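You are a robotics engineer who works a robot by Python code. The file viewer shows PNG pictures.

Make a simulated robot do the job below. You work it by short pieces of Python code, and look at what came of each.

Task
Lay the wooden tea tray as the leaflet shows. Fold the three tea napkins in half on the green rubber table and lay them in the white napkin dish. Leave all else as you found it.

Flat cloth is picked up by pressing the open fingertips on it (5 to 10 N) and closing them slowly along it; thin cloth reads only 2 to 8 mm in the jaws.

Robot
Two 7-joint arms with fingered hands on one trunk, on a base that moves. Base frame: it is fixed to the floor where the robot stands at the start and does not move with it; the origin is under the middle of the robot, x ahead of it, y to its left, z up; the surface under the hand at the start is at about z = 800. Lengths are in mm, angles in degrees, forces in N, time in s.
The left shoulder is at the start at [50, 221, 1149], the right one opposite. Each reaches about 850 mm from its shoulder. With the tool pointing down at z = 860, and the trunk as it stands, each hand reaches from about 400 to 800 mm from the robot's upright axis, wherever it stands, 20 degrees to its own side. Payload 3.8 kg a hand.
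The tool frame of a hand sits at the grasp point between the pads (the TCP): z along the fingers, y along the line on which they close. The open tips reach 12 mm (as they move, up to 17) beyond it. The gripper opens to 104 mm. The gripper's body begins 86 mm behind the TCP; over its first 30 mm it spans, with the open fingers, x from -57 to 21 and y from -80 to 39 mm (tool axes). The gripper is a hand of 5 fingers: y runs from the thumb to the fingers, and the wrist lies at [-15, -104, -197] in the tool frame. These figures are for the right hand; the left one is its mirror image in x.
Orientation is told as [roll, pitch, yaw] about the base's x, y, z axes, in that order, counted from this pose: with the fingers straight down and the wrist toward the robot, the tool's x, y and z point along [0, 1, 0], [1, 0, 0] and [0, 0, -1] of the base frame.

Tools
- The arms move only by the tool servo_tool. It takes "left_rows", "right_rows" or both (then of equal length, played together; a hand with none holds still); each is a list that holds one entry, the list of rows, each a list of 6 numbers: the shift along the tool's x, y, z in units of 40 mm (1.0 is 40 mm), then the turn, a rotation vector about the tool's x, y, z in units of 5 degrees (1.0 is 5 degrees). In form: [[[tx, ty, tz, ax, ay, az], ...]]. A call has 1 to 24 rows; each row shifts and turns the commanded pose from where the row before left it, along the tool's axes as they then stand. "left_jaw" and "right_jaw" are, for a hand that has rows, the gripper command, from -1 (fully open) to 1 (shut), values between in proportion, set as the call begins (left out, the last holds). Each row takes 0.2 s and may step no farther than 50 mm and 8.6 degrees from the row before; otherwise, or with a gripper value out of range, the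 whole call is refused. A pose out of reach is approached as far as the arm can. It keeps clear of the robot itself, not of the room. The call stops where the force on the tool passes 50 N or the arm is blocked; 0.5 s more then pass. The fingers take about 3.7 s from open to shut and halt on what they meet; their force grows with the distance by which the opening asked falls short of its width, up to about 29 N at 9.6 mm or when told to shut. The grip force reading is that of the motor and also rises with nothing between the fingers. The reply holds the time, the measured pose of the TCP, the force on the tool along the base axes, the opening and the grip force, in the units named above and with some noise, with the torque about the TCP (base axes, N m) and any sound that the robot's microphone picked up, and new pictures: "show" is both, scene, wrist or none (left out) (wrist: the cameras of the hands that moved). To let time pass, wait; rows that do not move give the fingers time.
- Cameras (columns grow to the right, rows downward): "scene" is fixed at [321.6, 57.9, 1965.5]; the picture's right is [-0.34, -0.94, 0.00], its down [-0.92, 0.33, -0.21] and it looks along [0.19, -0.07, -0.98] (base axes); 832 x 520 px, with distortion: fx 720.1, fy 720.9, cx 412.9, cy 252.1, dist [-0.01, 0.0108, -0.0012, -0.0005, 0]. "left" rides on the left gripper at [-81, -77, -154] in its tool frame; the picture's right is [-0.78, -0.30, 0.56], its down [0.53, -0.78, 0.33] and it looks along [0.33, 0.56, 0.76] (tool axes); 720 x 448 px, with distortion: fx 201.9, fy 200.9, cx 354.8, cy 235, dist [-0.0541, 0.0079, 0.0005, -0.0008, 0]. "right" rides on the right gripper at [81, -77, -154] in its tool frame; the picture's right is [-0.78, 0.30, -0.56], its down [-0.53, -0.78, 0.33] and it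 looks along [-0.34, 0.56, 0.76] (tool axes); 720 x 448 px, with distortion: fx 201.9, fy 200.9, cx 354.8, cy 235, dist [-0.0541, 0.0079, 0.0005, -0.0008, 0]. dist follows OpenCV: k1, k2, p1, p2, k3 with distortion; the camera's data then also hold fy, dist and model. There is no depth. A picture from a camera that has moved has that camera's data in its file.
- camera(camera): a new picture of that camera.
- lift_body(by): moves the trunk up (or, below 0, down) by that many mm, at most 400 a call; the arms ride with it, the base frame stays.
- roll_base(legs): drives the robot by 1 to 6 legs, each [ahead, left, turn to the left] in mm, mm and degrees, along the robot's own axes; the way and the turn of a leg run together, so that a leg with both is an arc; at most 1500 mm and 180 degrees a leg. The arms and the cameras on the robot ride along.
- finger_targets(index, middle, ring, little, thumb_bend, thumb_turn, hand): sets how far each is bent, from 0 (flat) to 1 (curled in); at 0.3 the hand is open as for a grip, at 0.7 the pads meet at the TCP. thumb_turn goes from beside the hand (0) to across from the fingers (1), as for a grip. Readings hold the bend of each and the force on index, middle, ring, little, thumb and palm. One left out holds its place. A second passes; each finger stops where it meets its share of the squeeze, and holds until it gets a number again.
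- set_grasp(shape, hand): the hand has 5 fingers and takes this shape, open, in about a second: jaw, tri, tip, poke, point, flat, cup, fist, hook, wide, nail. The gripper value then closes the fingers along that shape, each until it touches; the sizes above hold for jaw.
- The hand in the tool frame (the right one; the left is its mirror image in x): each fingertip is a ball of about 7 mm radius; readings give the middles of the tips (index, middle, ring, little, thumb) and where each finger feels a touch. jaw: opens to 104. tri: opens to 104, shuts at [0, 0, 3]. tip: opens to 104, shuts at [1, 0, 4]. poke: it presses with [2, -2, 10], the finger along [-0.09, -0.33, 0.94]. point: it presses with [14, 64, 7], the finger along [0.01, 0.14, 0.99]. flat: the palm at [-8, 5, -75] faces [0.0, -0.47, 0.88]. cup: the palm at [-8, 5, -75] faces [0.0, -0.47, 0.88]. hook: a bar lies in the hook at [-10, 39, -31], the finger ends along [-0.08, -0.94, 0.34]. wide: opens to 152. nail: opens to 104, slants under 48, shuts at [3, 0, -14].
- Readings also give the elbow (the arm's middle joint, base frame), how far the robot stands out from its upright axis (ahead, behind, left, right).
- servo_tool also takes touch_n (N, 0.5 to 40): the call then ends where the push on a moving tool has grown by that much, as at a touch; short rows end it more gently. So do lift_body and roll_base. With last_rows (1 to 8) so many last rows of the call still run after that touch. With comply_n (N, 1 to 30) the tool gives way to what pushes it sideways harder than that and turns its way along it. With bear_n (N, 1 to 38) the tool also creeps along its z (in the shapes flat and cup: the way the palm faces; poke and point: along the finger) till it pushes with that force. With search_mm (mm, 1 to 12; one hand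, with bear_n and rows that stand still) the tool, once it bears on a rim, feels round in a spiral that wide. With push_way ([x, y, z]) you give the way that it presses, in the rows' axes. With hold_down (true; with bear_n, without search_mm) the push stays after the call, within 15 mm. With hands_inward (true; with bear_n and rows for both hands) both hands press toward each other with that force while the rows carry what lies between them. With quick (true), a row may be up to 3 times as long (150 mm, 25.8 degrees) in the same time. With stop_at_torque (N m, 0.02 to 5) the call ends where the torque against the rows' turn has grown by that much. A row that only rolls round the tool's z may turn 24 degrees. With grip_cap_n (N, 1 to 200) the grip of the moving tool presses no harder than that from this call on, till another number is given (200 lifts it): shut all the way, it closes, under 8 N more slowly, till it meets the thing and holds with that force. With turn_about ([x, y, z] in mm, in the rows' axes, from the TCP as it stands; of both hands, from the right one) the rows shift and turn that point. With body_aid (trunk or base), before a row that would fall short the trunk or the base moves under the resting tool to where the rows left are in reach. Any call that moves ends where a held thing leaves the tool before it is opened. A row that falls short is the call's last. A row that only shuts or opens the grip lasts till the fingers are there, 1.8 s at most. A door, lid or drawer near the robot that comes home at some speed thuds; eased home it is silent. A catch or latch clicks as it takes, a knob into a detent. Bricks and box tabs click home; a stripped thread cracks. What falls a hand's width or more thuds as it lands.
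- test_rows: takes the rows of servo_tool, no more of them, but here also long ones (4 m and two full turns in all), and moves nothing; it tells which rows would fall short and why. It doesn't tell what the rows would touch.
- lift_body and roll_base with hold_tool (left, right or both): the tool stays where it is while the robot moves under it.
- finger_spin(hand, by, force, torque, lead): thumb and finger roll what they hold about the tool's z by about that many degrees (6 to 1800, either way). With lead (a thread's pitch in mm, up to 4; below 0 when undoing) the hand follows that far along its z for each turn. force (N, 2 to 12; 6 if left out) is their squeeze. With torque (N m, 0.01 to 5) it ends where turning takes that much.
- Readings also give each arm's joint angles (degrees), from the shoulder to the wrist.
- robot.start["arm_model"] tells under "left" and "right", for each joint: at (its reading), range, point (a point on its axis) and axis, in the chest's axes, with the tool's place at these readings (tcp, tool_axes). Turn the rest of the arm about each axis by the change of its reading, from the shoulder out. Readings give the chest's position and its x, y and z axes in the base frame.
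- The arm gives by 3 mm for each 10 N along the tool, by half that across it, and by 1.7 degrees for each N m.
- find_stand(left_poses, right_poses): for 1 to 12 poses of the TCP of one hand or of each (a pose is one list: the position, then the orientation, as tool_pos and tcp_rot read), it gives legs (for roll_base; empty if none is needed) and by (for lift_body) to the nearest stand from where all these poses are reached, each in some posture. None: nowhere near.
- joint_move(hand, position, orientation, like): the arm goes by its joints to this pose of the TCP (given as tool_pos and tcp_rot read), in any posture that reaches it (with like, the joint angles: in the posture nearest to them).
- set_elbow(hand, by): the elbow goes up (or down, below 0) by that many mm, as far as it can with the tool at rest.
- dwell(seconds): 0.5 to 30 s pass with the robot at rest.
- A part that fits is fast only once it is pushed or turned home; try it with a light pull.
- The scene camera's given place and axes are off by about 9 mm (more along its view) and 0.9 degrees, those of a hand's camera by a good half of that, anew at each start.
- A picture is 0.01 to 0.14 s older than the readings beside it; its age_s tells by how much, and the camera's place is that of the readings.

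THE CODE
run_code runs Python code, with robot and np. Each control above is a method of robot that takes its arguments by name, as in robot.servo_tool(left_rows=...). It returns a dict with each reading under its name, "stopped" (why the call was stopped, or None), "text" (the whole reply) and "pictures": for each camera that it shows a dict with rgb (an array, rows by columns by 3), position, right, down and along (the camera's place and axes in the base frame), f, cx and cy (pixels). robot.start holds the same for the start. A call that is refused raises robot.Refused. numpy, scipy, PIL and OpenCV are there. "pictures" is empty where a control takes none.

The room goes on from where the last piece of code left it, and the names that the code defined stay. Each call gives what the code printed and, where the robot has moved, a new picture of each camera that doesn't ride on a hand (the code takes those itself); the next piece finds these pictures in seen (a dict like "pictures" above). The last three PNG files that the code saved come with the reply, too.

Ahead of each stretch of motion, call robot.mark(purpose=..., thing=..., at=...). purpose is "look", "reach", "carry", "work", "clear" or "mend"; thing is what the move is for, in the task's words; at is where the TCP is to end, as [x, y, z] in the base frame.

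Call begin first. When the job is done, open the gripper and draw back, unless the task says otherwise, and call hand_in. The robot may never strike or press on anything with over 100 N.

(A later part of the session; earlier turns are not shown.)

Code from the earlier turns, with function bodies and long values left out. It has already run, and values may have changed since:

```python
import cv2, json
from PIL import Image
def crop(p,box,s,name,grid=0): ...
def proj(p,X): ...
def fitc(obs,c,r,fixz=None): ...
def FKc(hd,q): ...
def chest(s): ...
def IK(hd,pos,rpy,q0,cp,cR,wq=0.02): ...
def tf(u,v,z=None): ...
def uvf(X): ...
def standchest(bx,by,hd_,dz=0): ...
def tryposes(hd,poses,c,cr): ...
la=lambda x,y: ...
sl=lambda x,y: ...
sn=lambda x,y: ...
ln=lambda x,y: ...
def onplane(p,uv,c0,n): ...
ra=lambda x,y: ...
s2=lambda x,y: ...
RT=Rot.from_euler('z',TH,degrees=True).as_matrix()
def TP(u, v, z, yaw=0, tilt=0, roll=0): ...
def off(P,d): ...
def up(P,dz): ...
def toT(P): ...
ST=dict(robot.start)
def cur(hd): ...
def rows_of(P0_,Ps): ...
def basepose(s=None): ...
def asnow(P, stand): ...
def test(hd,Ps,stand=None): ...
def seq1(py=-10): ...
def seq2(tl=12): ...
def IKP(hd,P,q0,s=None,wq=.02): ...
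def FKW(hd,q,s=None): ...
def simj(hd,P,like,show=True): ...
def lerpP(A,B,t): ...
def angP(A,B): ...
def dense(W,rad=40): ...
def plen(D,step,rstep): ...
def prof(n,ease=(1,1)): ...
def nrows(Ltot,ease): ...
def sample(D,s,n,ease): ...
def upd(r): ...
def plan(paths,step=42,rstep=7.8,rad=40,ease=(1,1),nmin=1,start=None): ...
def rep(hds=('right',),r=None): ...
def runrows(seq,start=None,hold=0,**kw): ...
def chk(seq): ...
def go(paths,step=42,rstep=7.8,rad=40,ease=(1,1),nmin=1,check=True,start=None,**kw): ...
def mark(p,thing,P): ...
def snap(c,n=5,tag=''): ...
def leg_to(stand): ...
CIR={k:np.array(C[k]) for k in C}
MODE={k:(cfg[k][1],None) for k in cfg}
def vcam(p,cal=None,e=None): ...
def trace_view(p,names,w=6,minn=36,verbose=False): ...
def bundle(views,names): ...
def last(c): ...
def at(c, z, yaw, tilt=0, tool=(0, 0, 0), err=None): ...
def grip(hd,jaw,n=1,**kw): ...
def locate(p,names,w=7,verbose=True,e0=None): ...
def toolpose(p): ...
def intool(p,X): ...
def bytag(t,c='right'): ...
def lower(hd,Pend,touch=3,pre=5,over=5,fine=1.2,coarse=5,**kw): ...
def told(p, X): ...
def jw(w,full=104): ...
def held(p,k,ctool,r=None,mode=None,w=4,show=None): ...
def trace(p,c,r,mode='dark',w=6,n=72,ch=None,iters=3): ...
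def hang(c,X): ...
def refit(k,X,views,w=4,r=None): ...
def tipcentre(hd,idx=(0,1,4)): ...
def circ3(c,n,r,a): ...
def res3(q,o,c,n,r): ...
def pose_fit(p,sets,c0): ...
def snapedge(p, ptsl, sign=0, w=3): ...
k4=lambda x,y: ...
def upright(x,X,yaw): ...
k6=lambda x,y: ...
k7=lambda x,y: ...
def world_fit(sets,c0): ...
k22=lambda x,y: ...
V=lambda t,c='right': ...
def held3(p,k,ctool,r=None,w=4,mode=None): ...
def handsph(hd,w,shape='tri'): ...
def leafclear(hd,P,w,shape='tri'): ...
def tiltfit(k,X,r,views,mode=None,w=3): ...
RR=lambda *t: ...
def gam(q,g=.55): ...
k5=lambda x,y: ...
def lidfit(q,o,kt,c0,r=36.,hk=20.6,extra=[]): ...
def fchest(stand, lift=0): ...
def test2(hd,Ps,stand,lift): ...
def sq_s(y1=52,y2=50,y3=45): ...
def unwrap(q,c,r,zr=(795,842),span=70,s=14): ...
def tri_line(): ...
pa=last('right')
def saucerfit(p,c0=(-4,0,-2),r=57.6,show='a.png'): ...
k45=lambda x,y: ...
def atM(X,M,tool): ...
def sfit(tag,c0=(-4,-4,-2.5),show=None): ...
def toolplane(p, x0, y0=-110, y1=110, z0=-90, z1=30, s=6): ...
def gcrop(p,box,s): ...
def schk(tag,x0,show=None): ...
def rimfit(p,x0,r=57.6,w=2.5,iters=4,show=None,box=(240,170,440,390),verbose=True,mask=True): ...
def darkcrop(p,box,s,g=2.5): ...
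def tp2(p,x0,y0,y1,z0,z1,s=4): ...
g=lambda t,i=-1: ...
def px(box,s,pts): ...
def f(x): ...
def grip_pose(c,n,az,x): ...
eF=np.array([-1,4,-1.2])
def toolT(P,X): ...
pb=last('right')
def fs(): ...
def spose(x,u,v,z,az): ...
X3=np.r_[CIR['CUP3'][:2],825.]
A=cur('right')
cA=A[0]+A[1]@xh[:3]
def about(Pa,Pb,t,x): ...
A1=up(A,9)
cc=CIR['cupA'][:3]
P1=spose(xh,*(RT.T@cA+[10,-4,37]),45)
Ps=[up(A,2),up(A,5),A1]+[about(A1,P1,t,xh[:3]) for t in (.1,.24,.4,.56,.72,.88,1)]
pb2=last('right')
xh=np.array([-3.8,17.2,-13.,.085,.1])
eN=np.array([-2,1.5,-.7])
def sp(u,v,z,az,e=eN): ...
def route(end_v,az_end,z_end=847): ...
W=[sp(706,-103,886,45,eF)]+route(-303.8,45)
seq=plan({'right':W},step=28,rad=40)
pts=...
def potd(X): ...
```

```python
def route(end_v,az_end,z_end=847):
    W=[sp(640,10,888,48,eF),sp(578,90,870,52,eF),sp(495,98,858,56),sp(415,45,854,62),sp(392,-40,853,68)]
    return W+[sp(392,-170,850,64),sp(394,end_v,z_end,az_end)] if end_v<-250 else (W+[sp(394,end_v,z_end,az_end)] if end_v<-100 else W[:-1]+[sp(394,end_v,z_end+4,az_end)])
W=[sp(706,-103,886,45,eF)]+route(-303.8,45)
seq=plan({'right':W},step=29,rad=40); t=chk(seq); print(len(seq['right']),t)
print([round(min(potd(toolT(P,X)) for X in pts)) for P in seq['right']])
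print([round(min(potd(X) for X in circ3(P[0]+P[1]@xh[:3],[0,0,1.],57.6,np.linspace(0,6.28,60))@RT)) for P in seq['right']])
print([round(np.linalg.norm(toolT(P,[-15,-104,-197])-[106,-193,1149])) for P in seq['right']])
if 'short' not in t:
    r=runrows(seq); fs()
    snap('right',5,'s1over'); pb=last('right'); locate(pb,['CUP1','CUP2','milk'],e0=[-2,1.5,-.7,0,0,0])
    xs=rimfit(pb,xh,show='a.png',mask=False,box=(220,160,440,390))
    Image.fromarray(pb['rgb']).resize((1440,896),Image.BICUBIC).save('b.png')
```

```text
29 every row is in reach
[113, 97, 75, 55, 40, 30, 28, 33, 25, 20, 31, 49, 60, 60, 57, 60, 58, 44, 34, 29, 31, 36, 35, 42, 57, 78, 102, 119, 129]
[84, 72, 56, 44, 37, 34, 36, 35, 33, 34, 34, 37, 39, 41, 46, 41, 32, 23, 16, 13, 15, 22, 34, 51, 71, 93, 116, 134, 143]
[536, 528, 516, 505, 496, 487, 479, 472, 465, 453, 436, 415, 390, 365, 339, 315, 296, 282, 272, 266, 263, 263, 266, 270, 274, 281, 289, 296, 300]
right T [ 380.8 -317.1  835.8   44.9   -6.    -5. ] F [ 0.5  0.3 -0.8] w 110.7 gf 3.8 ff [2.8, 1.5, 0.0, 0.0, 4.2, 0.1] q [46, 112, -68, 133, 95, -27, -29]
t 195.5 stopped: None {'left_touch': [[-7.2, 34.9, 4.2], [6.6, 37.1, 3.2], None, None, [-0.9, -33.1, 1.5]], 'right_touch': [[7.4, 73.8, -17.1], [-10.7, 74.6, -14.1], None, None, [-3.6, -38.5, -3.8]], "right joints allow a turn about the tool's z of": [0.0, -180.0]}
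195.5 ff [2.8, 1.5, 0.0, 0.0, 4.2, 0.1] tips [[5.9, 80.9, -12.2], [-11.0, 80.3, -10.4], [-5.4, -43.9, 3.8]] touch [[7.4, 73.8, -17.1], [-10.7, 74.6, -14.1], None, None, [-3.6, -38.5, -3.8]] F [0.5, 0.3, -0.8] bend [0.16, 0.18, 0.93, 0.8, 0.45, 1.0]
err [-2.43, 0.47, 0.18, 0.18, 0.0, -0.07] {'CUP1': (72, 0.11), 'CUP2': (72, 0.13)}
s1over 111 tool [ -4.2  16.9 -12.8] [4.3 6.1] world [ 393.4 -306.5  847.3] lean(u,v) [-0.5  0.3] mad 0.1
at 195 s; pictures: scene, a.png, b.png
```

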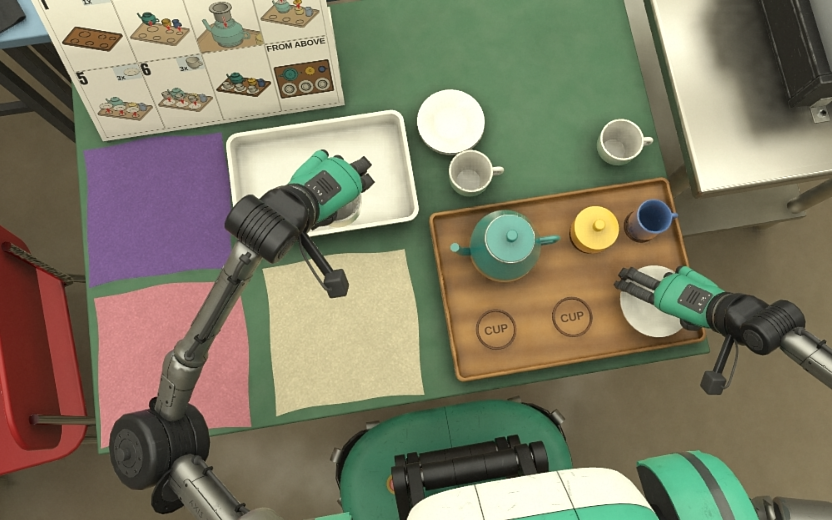

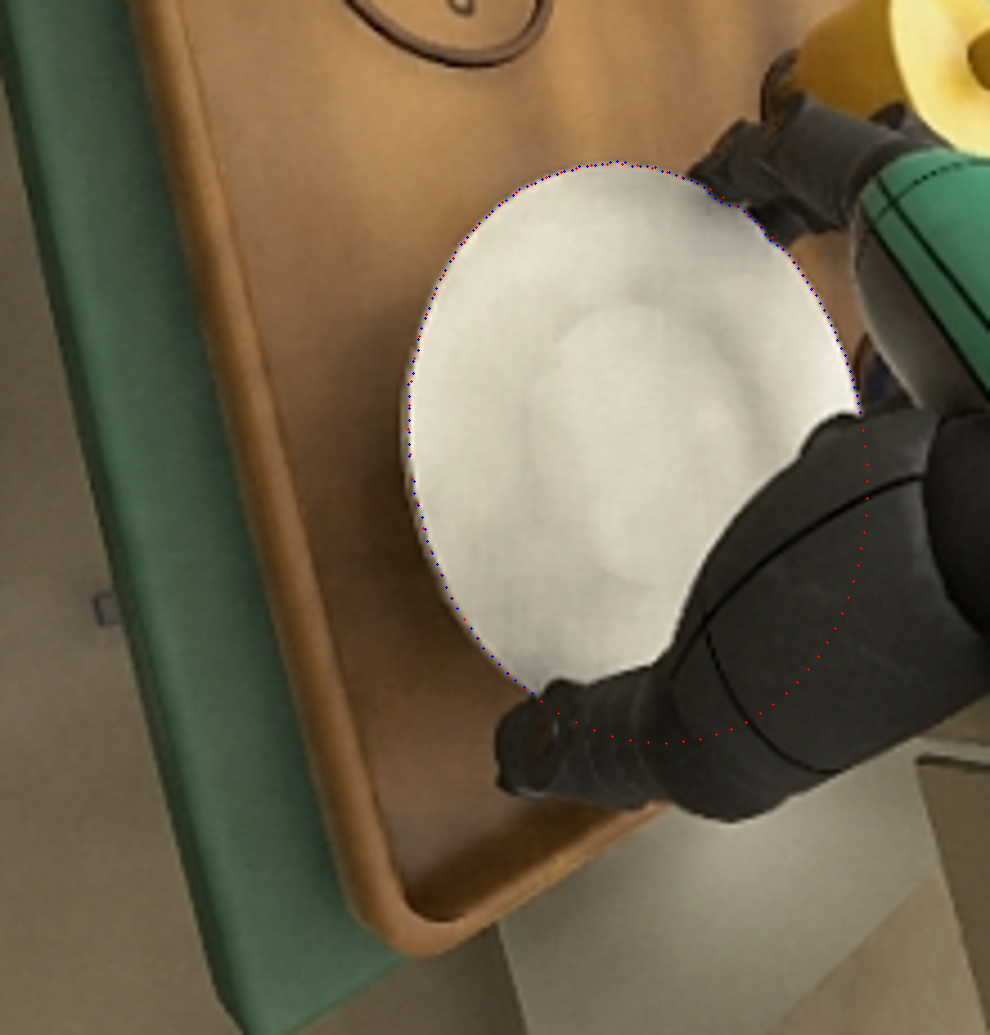

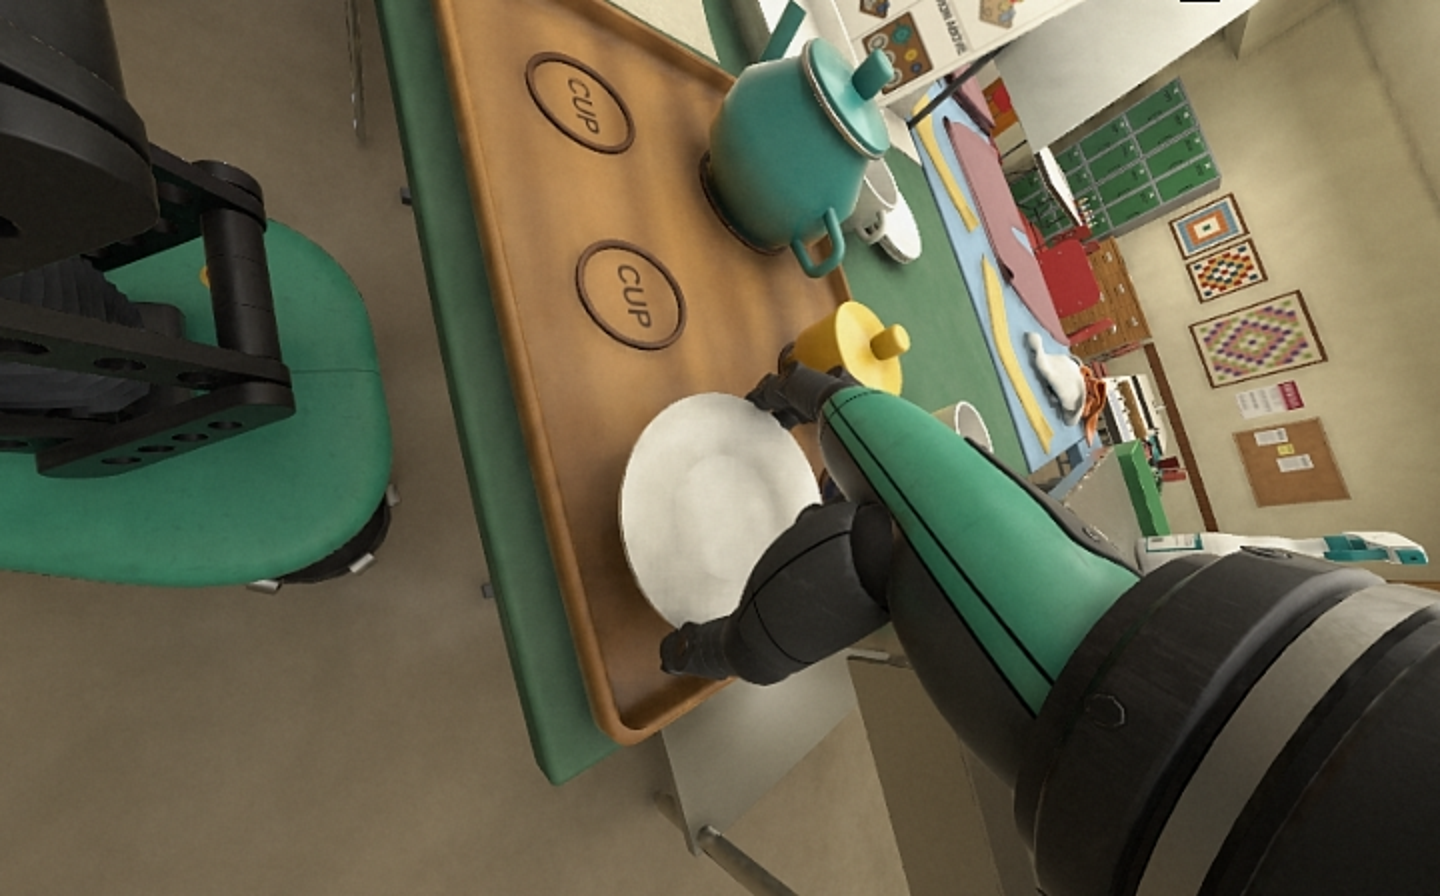

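```python
snap('scene',5,'s1over'); snap('left',4,'s1over'); ps=last('scene'); pl=last('left'); locate(pl,['CUP1','CUP2','milk','cupA'],e0=[2,-4,3.5,0,0,0])
cW=toolpose(pb)[0]+toolpose(pb)[1]@xs[:3]
for p in (ps,pl):
    try:
        o,c1,r1=trace(vcam(p),cW,57.6,'fall',w=4,n=120); print(p['cam'],len(o),RT.T@c1,r1)
    except Exception as e: print(e)
for k in ('CUP1','CUP2'):
    o,c1,r1=trace(vcam(ps),CIR[k][:3],CIR[k][3],MODE[k][0],w=5,ch=MODE[k][1]); print(k,len(o),c1[:2]-CIR[k][:2])
def orthoT(q,z,u0,u1,v0,v1,s):
    us=np.arange(u1,u0,-1/s); vs=np.arange(v1,v0,-1/s); U,V_=np.meshgrid(us,vs,indexing='ij')
    W=np.c_[U.ravel(),V_.ravel(),np.full(U.size,z)]@RT.T; uv=proj(q,W); uv[((W-q['position'])@np.array(q['along']))<=0]=-10
    uv=uv.reshape(*U.shape,2).astype(np.float32); im=cv2.remap(q['rgb'],uv[...,0],uv[...,1],cv2.INTER_CUBIC); st_=50 if s<3 else 20
    for xx in range(int(np.ceil(u0/st_))*st_,int(u1),st_): r_=int((u1-xx)*s); im[r_:r_+1,::4]=255; cv2.putText(im,str(xx),(2,r_-2),0,.45,(255,0,0),1)
    for yy in range(int(np.ceil(v0/st_))*st_,int(v1),st_): c=int((v1-yy)*s); im[::4,c:c+1]=255; cv2.putText(im,str(yy),(c+2,12),0,.45,(255,0,0),1)
    return im
Image.fromarray(orthoT(vcam(pb),820,295,420,-400,-270,6)).save('a.png')
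print(toolT(toolpose(pb),[-5.4,-43.9,3.8]))
```

```text
err [2.05, -4.11, 3.83, 0.07, -0.03, 0.11] {'CUP1': (72, 0.22), 'CUP2': (72, 0.16), 'milk': (42, 0.6), 'cupA': (58, 0.23)}
scene 87 [ 394.4 -305.1  847.3] 57.750066733239734
left 12 [ 421.3 -297.3  847.3] 30.990279720605674
CUP1 72 [-0.1 -0.1]
CUP2 72 [0. 0.]
[ 351.2 -352.2  837.2]
at 195 s; pictures: a.png
```

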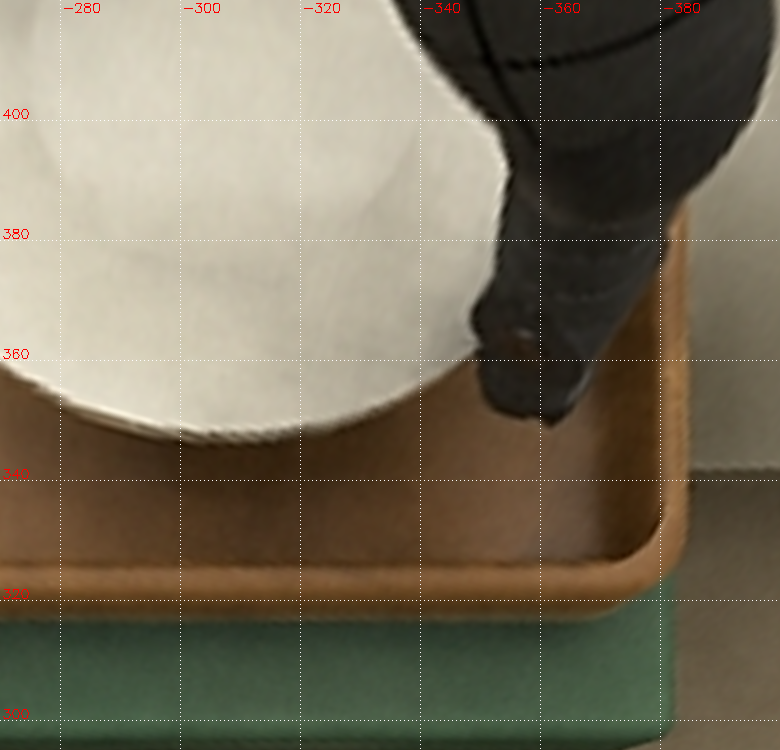

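```python
A=cur('right'); Pend=(A[0]+RT@np.array([0,2.0,-22.3]),A[1]); mark('carry','saucer',Pend)
r=lower('right',Pend,touch=1.8,pre=5,over=3); fs()
snap('right',5,'s1down'); pb=last('right'); locate(pb,['CUP1','CUP2'],e0=[-2.4,.5,.2,0,0,0])
x=rimfit(pb,xs,show='a.png',mask=False,box=(220,160,440,390))
snap('scene',5,'s1down'); ps=last('scene'); o,c1,r1=trace(vcam(ps),np.r_[CIR['CUP3'][:2],825],57.6,'fall',w=4,n=120); print(len(o),RT.T@c1,r1)
```

```text
right T [ 380.6 -314.4  814.7   44.9   -6.    -5. ] F [0.7 0.2 0.3] w 110.8 gf 3.7 ff [2.7, 1.4, 0.0, 0.0, 4.2, 0.1] q [43, 109, -69, 131, 90, -25, -26]
t 198.0 stopped: stopped in row 10 (right hand): the force on the tool changed by as much as was asked; the commanded pose now lies on the row's line, as far along as the tool got {'left_touch': [[-7.8, 35.3, 3.7], [7.0, 37.3, 4.6], None, None, [-0.7, -32.5, 1.5]], 'right_touch': [[7.2, 73.3, -18.2], [-10.6, 75.4, -14.3], None, None, [-3.9, -37.2, -4.5]], "right joints allow a turn about the tool's z of": [0.0, -180.0], 'stopped in row 10 (right hand)': "the force on the tool changed by as much as was asked; the commanded pose now lies on the row's line, as far along as the tool got"}
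198.0 ff [2.7, 1.4, 0.0, 0.0, 4.2, 0.1] tips [[5.9, 80.9, -12.2], [-11.0, 80.3, -10.4], [-4.5, -44.3, 3.5]] touch [[7.2, 73.3, -18.2], [-10.6, 75.4, -14.3], None, None, [-3.9, -37.2, -4.5]] F [0.7, 0.2, 0.3] bend [0.16, 0.18, 0.93, 0.8, 0.45, 1.0]
err [-2.64, 0.56, -0.12, 0.19, 0.01, -0.08] {'CUP1': (72, 0.14), 'CUP2': (72, 0.14)}
s1down 113 tool [ -4.6  16.8 -13.3] [4.5 5.7] world [ 393.2 -304.   826.4] lean(u,v) [-0.1  0.4] mad 0.1
86 [ 394.4 -303.2  825. ] 57.77354982419281
at 198 s; pictures: scene, a.png
```

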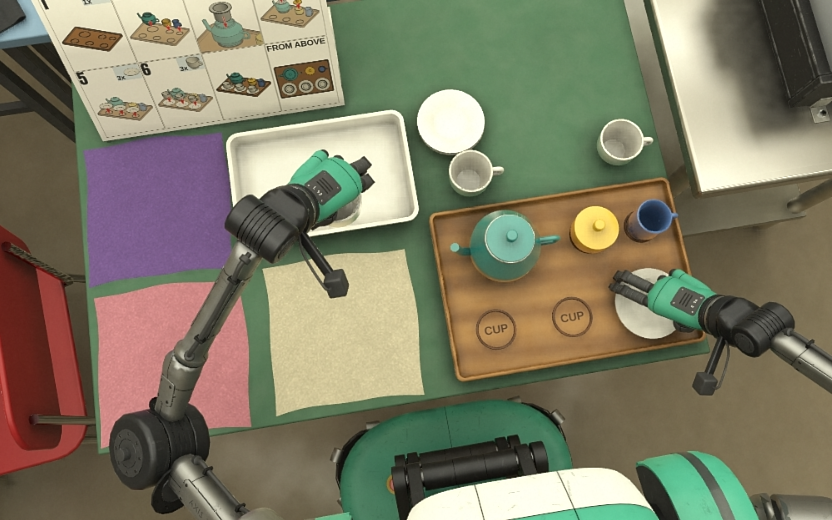

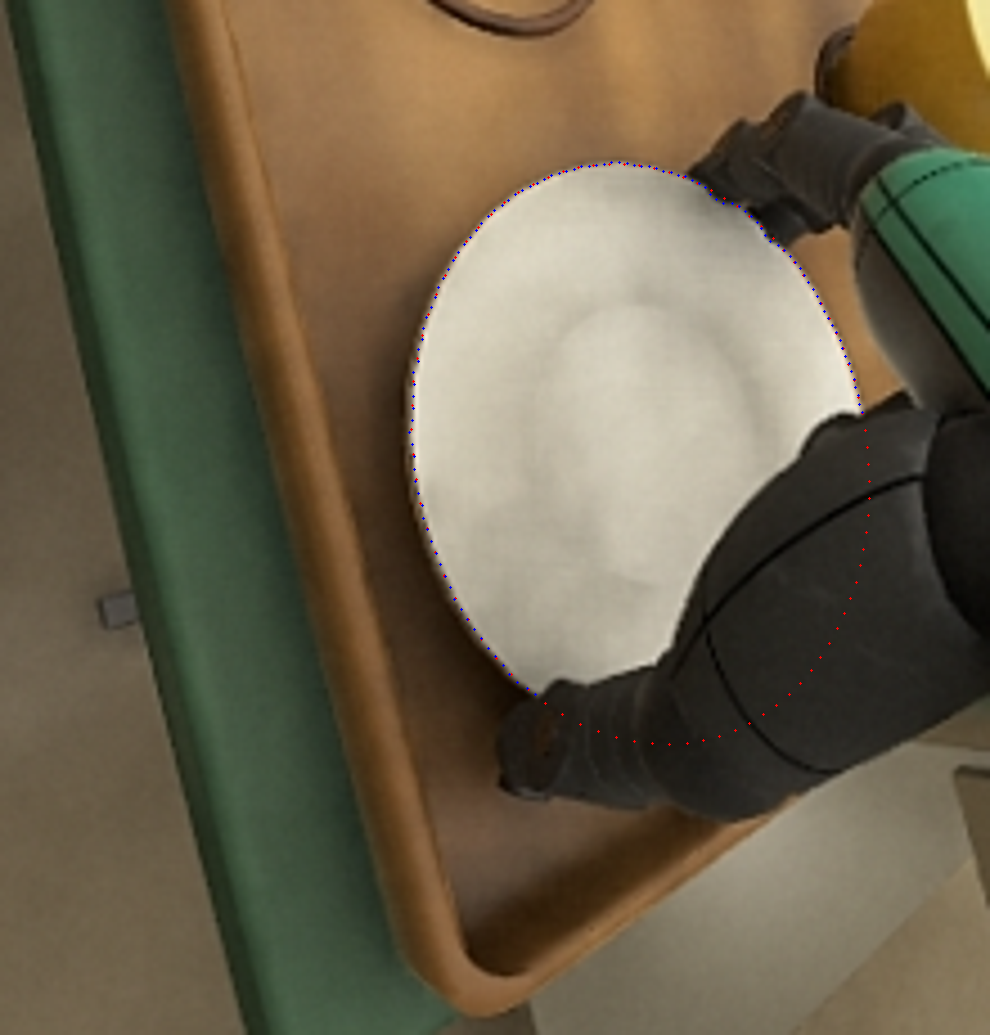

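```python
A=cur('right'); yh=A[1][:,1].copy(); yh[2]=0; yh/=np.linalg.norm(yh)
mark('clear','saucer',up(A,30))
r=runrows({'right':[(A[0]+yh*1.4,A[1])]})
r=upd(robot.finger_targets(thumb_bend=0.30,thumb_turn=0.985,hand='right')); fs()
A=cur('right')
r=runrows({'right':[(A[0]+yh*3.5+[0,0,1],A[1]),(A[0]+yh*4+[0,0,10],A[1]),(A[0]+yh*4+[0,0,32],A[1])]}); fs()
snap('right',5,'s1rel'); pb=last('right'); locate(pb,['CUP1','CUP2'],e0=[-2.4,.5,.2,0,0,0])
x=rimfit(pb,np.r_[intool(pb,np.r_[CIR['CUP3'][:2],825]),xs[3:]],show='a.png',mask=False,box=(220,160,440,390))
snap('scene',5,'s1rel'); ps=last('scene'); o,c1,r1=trace(vcam(ps),np.r_[CIR['CUP3'][:2],825],57.6,'fall',w=4,n=120); print(len(o),RT.T@c1,r1)
o,c1,r1=trace(vcam(ps),np.array([737,-171,825.]),57.6,'fall',w=6,n=120); print('stack',len(o),RT.T@c1,r1); cS2=c1.copy()
```

```text
right T [ 380.9 -313.9  814.4   44.9   -6.1   -5. ] F [ 0.1 -0.3  0.8] w 110.9 gf 3.7 ff [2.4, 1.2, 0.1, 0.0, 4.4, 0.0] q [43, 109, -69, 131, 90, -25, -25]
t 198.5 stopped: None {'left_touch': [[-7.9, 35.4, 3.4], [6.9, 36.9, 3.9], None, None, [-0.9, -33.4, 2.1]], 'right_touch': [[6.9, 73.6, -17.7], [-10.2, 75.2, -14.3], None, None, [-4.0, -37.5, -5.1]], "right joints allow a turn about the tool's z of": [0.0, -180.0]}
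199.4 ff [0.5, 0.5, 0.0, 0.1, 0.7, 0.1] tips [[5.9, 81.3, -13.5], [-11.0, 80.3, -10.4], [-1.8, -45.4, 4.0]] touch [[7.5, 72.9, -18.3], [-10.3, 73.8, -14.9], None, None, [-2.4, -39.7, -1.5]] F [0.8, 0.1, 0.7] bend [0.15, 0.18, 0.94, 0.8, 0.34, 0.99]
right T [ 384.6 -310.6  820.2   44.9   -6.    -5. ] F [0.3 0.2 0.2] w 126.3 gf 0.1 ff [0.1, 0.0, 0.0, 0.0, 0.0, 0.0] q [44, 108, -68, 132, 90, -26, -24]
t 200.1 stopped: stopped in row 2 (right hand): the held thing left the tool; the commanded pose is now the measured one {'left_touch': [[-8.3, 34.9, 4.0], [6.7, 36.5, 3.9], None, None, [-0.6, -32.5, 1.7]], "right joints allow a turn about the tool's z of": [0.0, -180.0], 'stopped in row 2 (right hand)': 'the held thing left the tool; the commanded pose is now the measured one'}
200.1 ff [0.1, 0.0, 0.0, 0.0, 0.0, 0.0] tips [[5.9, 81.3, -13.5], [-11.0, 80.3, -10.4], [-1.2, -59.0, 2.6]] touch [[7.5, 72.9, -18.3], [-10.3, 73.8, -14.9], None, None, [-2.4, -39.7, -1.5]] F [0.3, 0.2, 0.2] bend [0.15, 0.18, 0.95, 0.8, 0.32, 0.98]
err [-2.46, 0.41, -0.15, 0.2, -0.01, -0.06] {'CUP1': (72, 0.13), 'CUP2': (72, 0.14)}
s1rel 112 tool [-3.1 12.1 -6.6] [4.8 5.8] world [ 393.  -303.4  825.6] lean(u,v) [0.1 0.2] mad 0.1
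86 [ 393.8 -302.7  825. ] 57.86586685264728
stack 118 [756.2 -35.9 825. ] 57.95578500475734
at 200 s; pictures: scene, a.png
```

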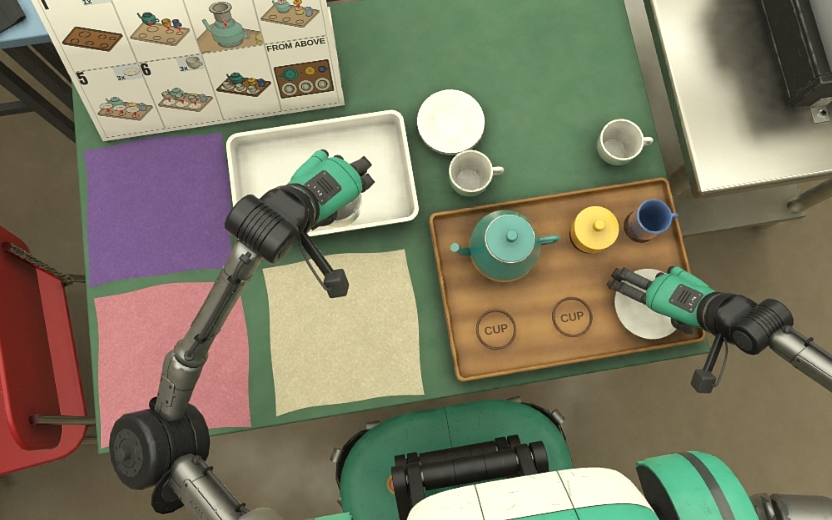

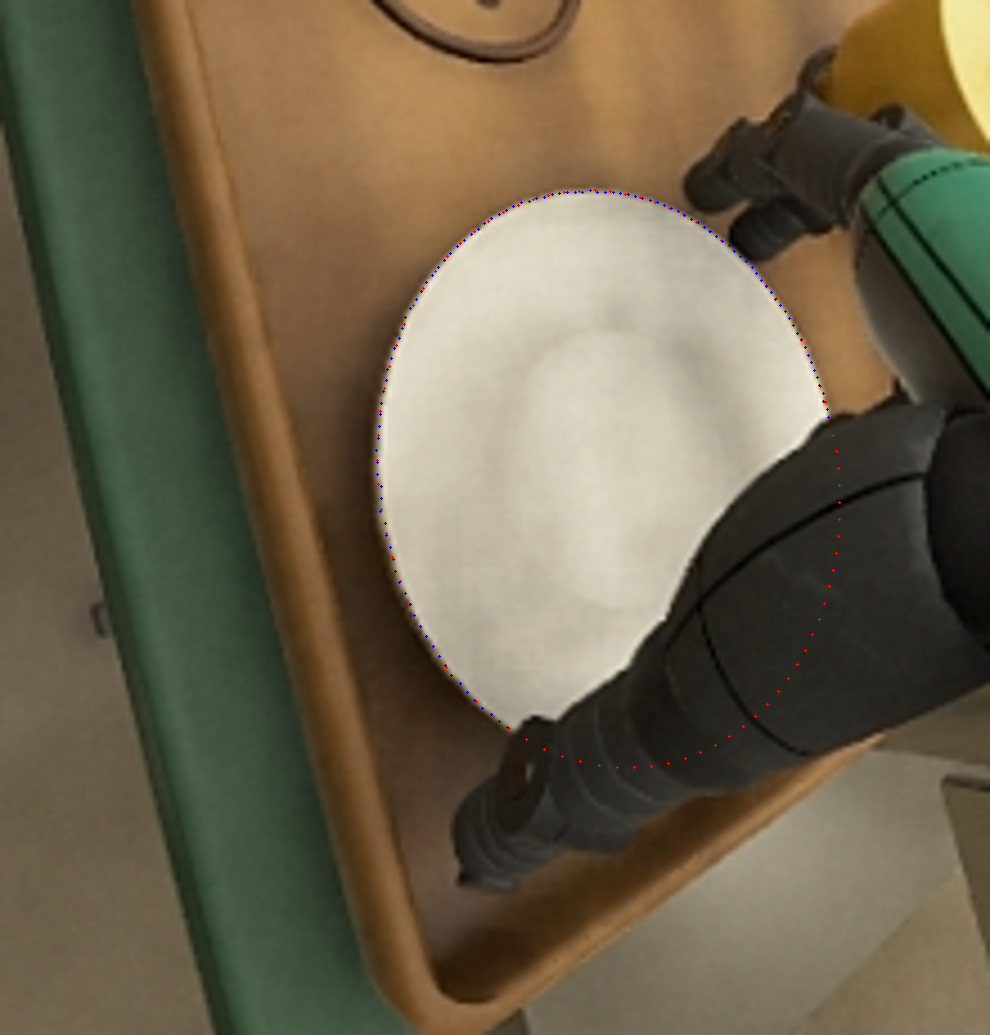

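```python
xg=np.array([-2.5,12.8,-11.8,0,.1]); cL=np.r_[RT@np.array([756.2,-36.6,818.7])]
P=grip_pose(cL,[0,0,1],45,xg); Pg=(P[0]-eF,P[1]); print(toT(Pg),[np.round(toolT(P,X),1).tolist() for X in ([6,79,-10.5],[-11,79,-10.5],[-2,-59,2.5],[-2,-45,4])])
A=cur('right'); Ph=up(Pg,34)
W=[up(A,60),(TP(470,-280,930)[0],A[1]),(TP(600,-200,935)[0],Pg[1]),up(Pg,75),Ph]
seq=plan({'right':W},step=44,rad=50); t=chk(seq); print(len(seq['right']),t,test('right',[Ph,Pg]).split('\n')[0])
pts=np.array([[6,81,-10],[-11,81,-10],[6,88,-25],[-11,88,-25],[-2,-60,3],[-57,-80,-86],[-57,39,-86],[-45,10,-15]])
def obst(X):
    return min(potd(X),np.linalg.norm([max(np.hypot(X[0]-526,X[1]+231)-38,0),max(X[2]-882,0)]),np.linalg.norm([max(np.hypot(X[0]-526,X[1]+323)-35,0),max(X[2]-877,0)]),np.linalg.norm([max(np.hypot(X[0]-653,X[1]+50)-37,0),max(X[2]-857,0)]))
print([round(min(obst(toolT(P,X)) for X in pts)) for P in seq['right']])
if 'short' not in t:
    mark('reach','saucers',Pg); r=runrows(seq); fs()
    snap('right',5,'s23over'); pb=last('right'); locate(pb,['cupA'],e0=pa['err']); pb['err']=pa['err'].copy()
    P_=toolpose(pb); x=rimfit(pb,np.r_[intool(pb,cL+[0,0,6.7]),0,.1],show='a.png',mask=False,box=(220,160,440,390))
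```

```text
[746.3 -48.4 809.4  45.   -5.7   0. ] [[796.7, 15.9, 810.8], [808.7, 3.9, 810.8], [704.3, -87.8, 811.6], [714.1, -78.0, 808.7]]
15 every row is in reach every row is in reach
[37, 34, 21, 35, 47, 58, 55, 53, 51, 67, 68, 62, 42, 31, 30]
right T [745.7 -48.3 843.4  45.1  -5.8   0.1] F [0.3 0.2 0.1] w 126.8 gf 0.2 ff [0.0, 0.1, 0.0, 0.0, 0.1, 0.1] q [78, 9, -56, 36, 68, -62, -28]
t 203.6 stopped: None {'left_touch': [[-8.4, 34.4, 3.8], [6.8, 36.7, 3.6], None, None, [-0.2, -33.7, 1.6]], "right joints allow a turn about the tool's z of": [90.0, -10.0]}
203.6 ff [0.0, 0.1, 0.0, 0.0, 0.1, 0.1] tips [[5.9, 81.3, -13.5], [-11.0, 80.3, -10.4], [5.7, -60.0, 1.0]] touch [[7.5, 72.9, -18.3], [-10.3, 73.8, -14.9], None, None, [-2.4, -39.7, -1.5]] F [0.3, 0.2, 0.1] bend [0.15, 0.18, 1.0, 0.8, 0.3, 0.98]
err [-0.69, 2.57, -1.92, 0.01, -0.03, -0.01] {'cupA': (72, 0.28)}
s23over 121 tool [-2.8 16.2 15.9] [-0.   5.7] world [756.5 -35.6 824.8] lean(u,v) [-0.3 -0.1] mad 0.1
at 204 s; pictures: scene, a.png
```

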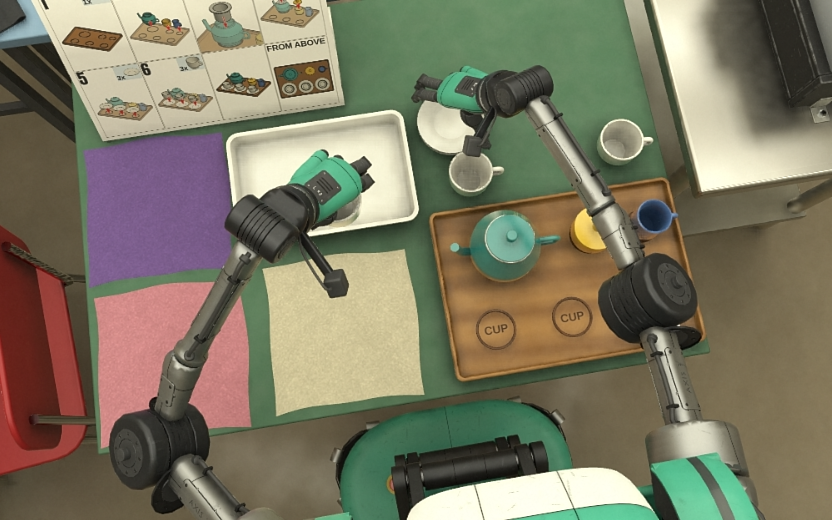

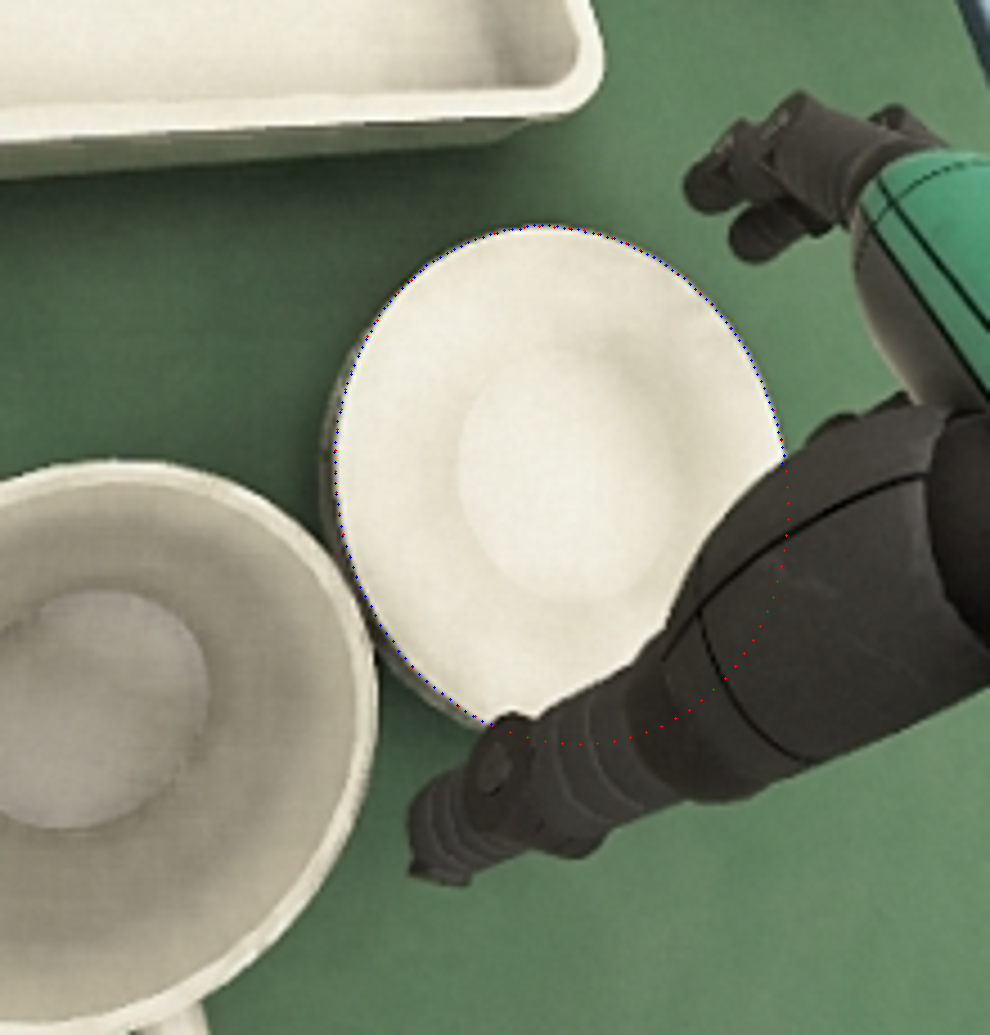

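```python
print(ST['right_fingertips'])
A=cur('right'); Pg=(A[0]+A[1]@np.array([-.5,.2,0])+[0,0,-34.2],A[1]); print(toT(Pg))
r=runrows({'right':[lerpP(A,Pg,t) for t in np.linspace(0,1,8)[1:]]},touch_n=2.5,grip_cap_n=8); fs()
if not r['stopped'] and max(ST['right_finger forces'])<.4:
    r=upd(robot.finger_targets(thumb_bend=0.55,thumb_turn=0.997,hand='right')); fs()
    for i in range(4):
        if ST['right_finger forces'][4]>6.3: break
        r=upd(robot.dwell(seconds=.6)); fs()
snap('right',5,'s23held'); pb=last('right'); pb['err']=pa['err'].copy()
x=rimfit(pb,[-2.5,16,-18.5,0,.1],show='a.png',mask=False,box=(220,150,440,380))
```

```text
[[5.9, 81.3, -13.5], [-11.0, 80.3, -10.4], [-25.6, -10.1, -62.4], [-31.9, -14.3, -23.9], [5.7, -60.0, 1.0]]
[746.2 -48.5 809.2  45.1  -5.8   0.1]
right T [746.3 -48.6 808.9  45.1  -5.8   0.1] F [0.3 0.2 0.2] w 126.8 gf 0.0 ff [0.1, 0.0, 0.1, 0.0, 0.0, 0.0] q [76, 6, -55, 30, 68, -59, -32]
t 205.5 stopped: None {'left_touch': [[-7.4, 34.6, 4.6], [7.2, 36.8, 3.4], None, None, [-1.0, -32.6, 2.0]], "right joints allow a turn about the tool's z of": [80.0, 0.0]}
205.5 ff [0.1, 0.0, 0.1, 0.0, 0.0, 0.0] tips [[5.9, 81.3, -13.5], [-11.0, 80.3, -10.4], [5.7, -60.0, 1.0]] touch [[7.5, 72.9, -18.3], [-10.3, 73.8, -14.9], None, None, [-2.4, -39.7, -1.5]] F [0.3, 0.2, 0.2] bend [0.15, 0.18, 1.0, 0.83, 0.3, 0.98]
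207.5 ff [4.2, 3.1, 0.1, 0.0, 7.3, 0.0] tips [[5.9, 83.8, -15.3], [-11.1, 81.5, -10.5], [-3.0, -41.4, 3.6]] touch [[5.5, 75.7, -23.0], [-10.0, 77.0, -12.4], None, None, [-1.9, -35.7, -6.7]] F [0.4, 0.1, 0.2] bend [0.13, 0.17, 1.0, 0.86, 0.48, 1.0]
s23held 103 tool [ -2.9  19.3 -19.6] [0.2 5.3] world [761.8 -31.  825.3] lean(u,v) [0.2 0.1] mad 0.1
at 207 s; pictures: scene, a.png
```

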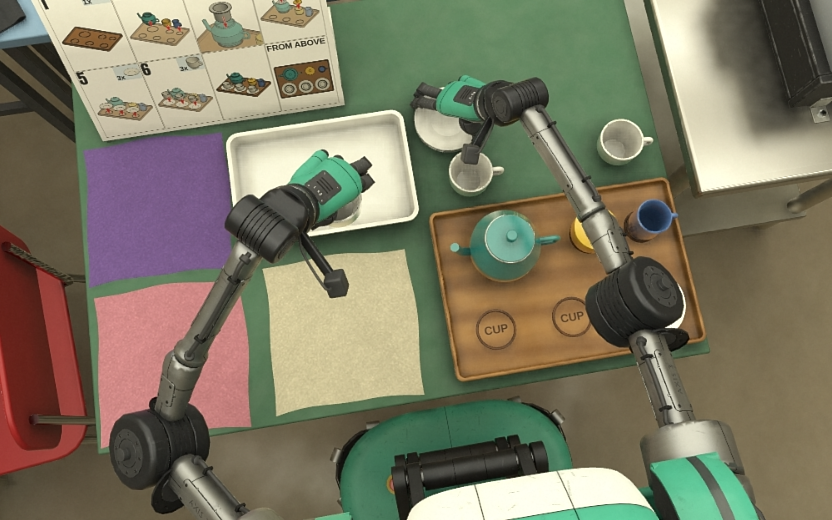

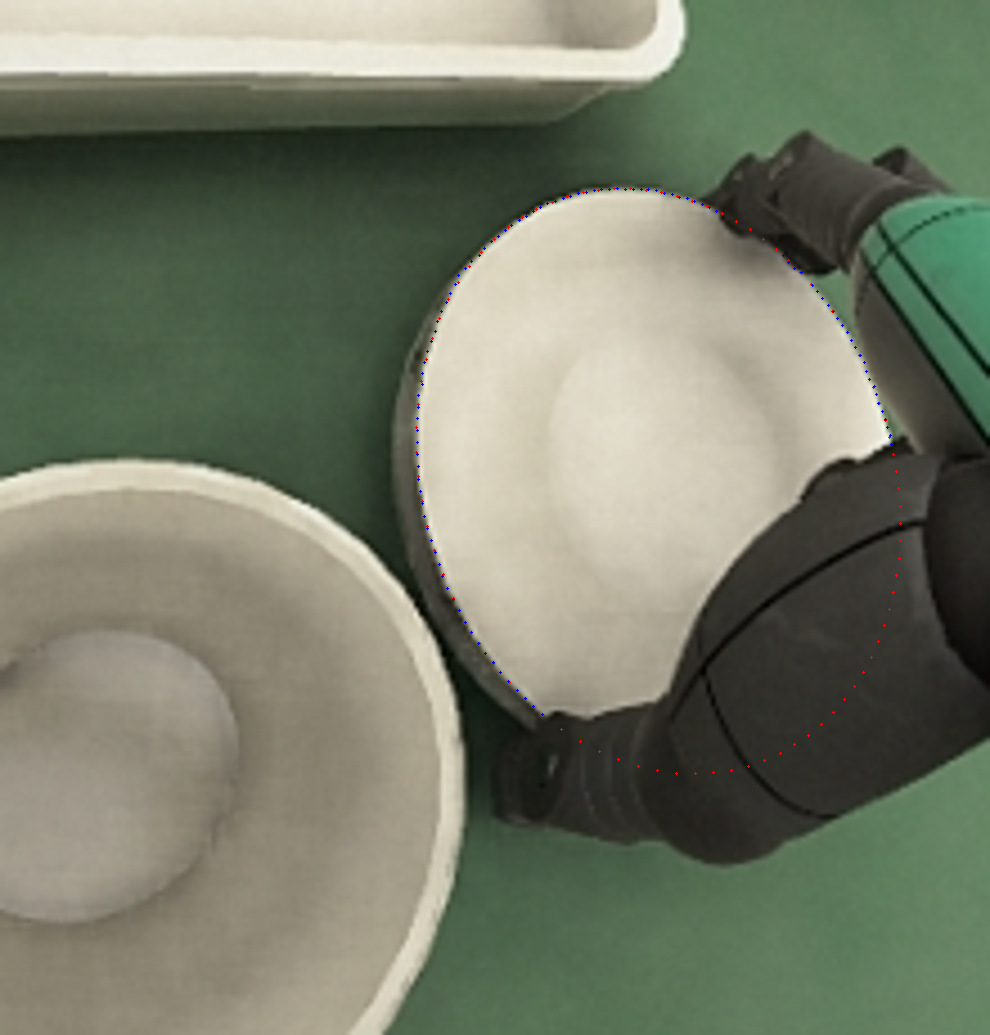

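```python
xh=x.copy(); X1=np.r_[CIR['CUP1'][:2],832.]; mark('carry','saucers',grip_pose(X1,[0,0,1],55,xh))
A=cur('right'); r=runrows({'right':[up(A,d) for d in (1.5,3.5,6,9,12)]},hold=2); fs(); print(ST['right_mean force'])
snap('right',5,'s23up'); pb=last('right'); pb['err']=pa['err'].copy()
x=rimfit(pb,xh,show='a.png',mask=False,box=(220,150,440,380))
snap('left',5,'s23up'); crop(last('left'),(335,150,425,230),11,'b.png')
```

```text
right T [747.3 -48.5 822.1  45.1  -5.8   0.1] F [ 0.4  0.1 -1.9] w 112.0 gf 7.6 ff [3.9, 3.2, 0.0, 0.0, 7.4, 0.0] q [77, 7, -55, 32, 67, -60, -30]
t 208.9 stopped: None {'left_mean force': [0.0, -0.1, -1.0], 'left_touch': [[-8.5, 35.7, 3.7], [6.7, 36.9, 2.5], None, None, [-1.6, -33.4, 2.4]], 'right_mean force': [0.33, 0.21, -1.81], 'right_touch': [[5.9, 75.5, -21.6], [-9.6, 77.7, -12.9], None, None, [-2.5, -36.1, -6.9]], "right joints allow a turn about the tool's z of": [80.0, 0.0]}
208.9 ff [3.9, 3.2, 0.0, 0.0, 7.4, 0.0] tips [[5.9, 83.8, -15.3], [-11.1, 81.5, -10.5], [-3.0, -41.4, 3.6]] touch [[5.9, 75.5, -21.6], [-9.6, 77.7, -12.9], None, None, [-2.5, -36.1, -6.9]] F [0.4, 0.1, -1.9] bend [0.13, 0.17, 1.0, 0.86, 0.48, 1.0]
[0.33, 0.21, -1.81]
s23up 104 tool [ -2.5  19.1 -19. ] [-0.3  5.4] world [762.1 -31.2 838. ] lean(u,v) [-0.3  0.3] mad 0.1
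at 209 s; pictures: scene, a.png, b.png
```

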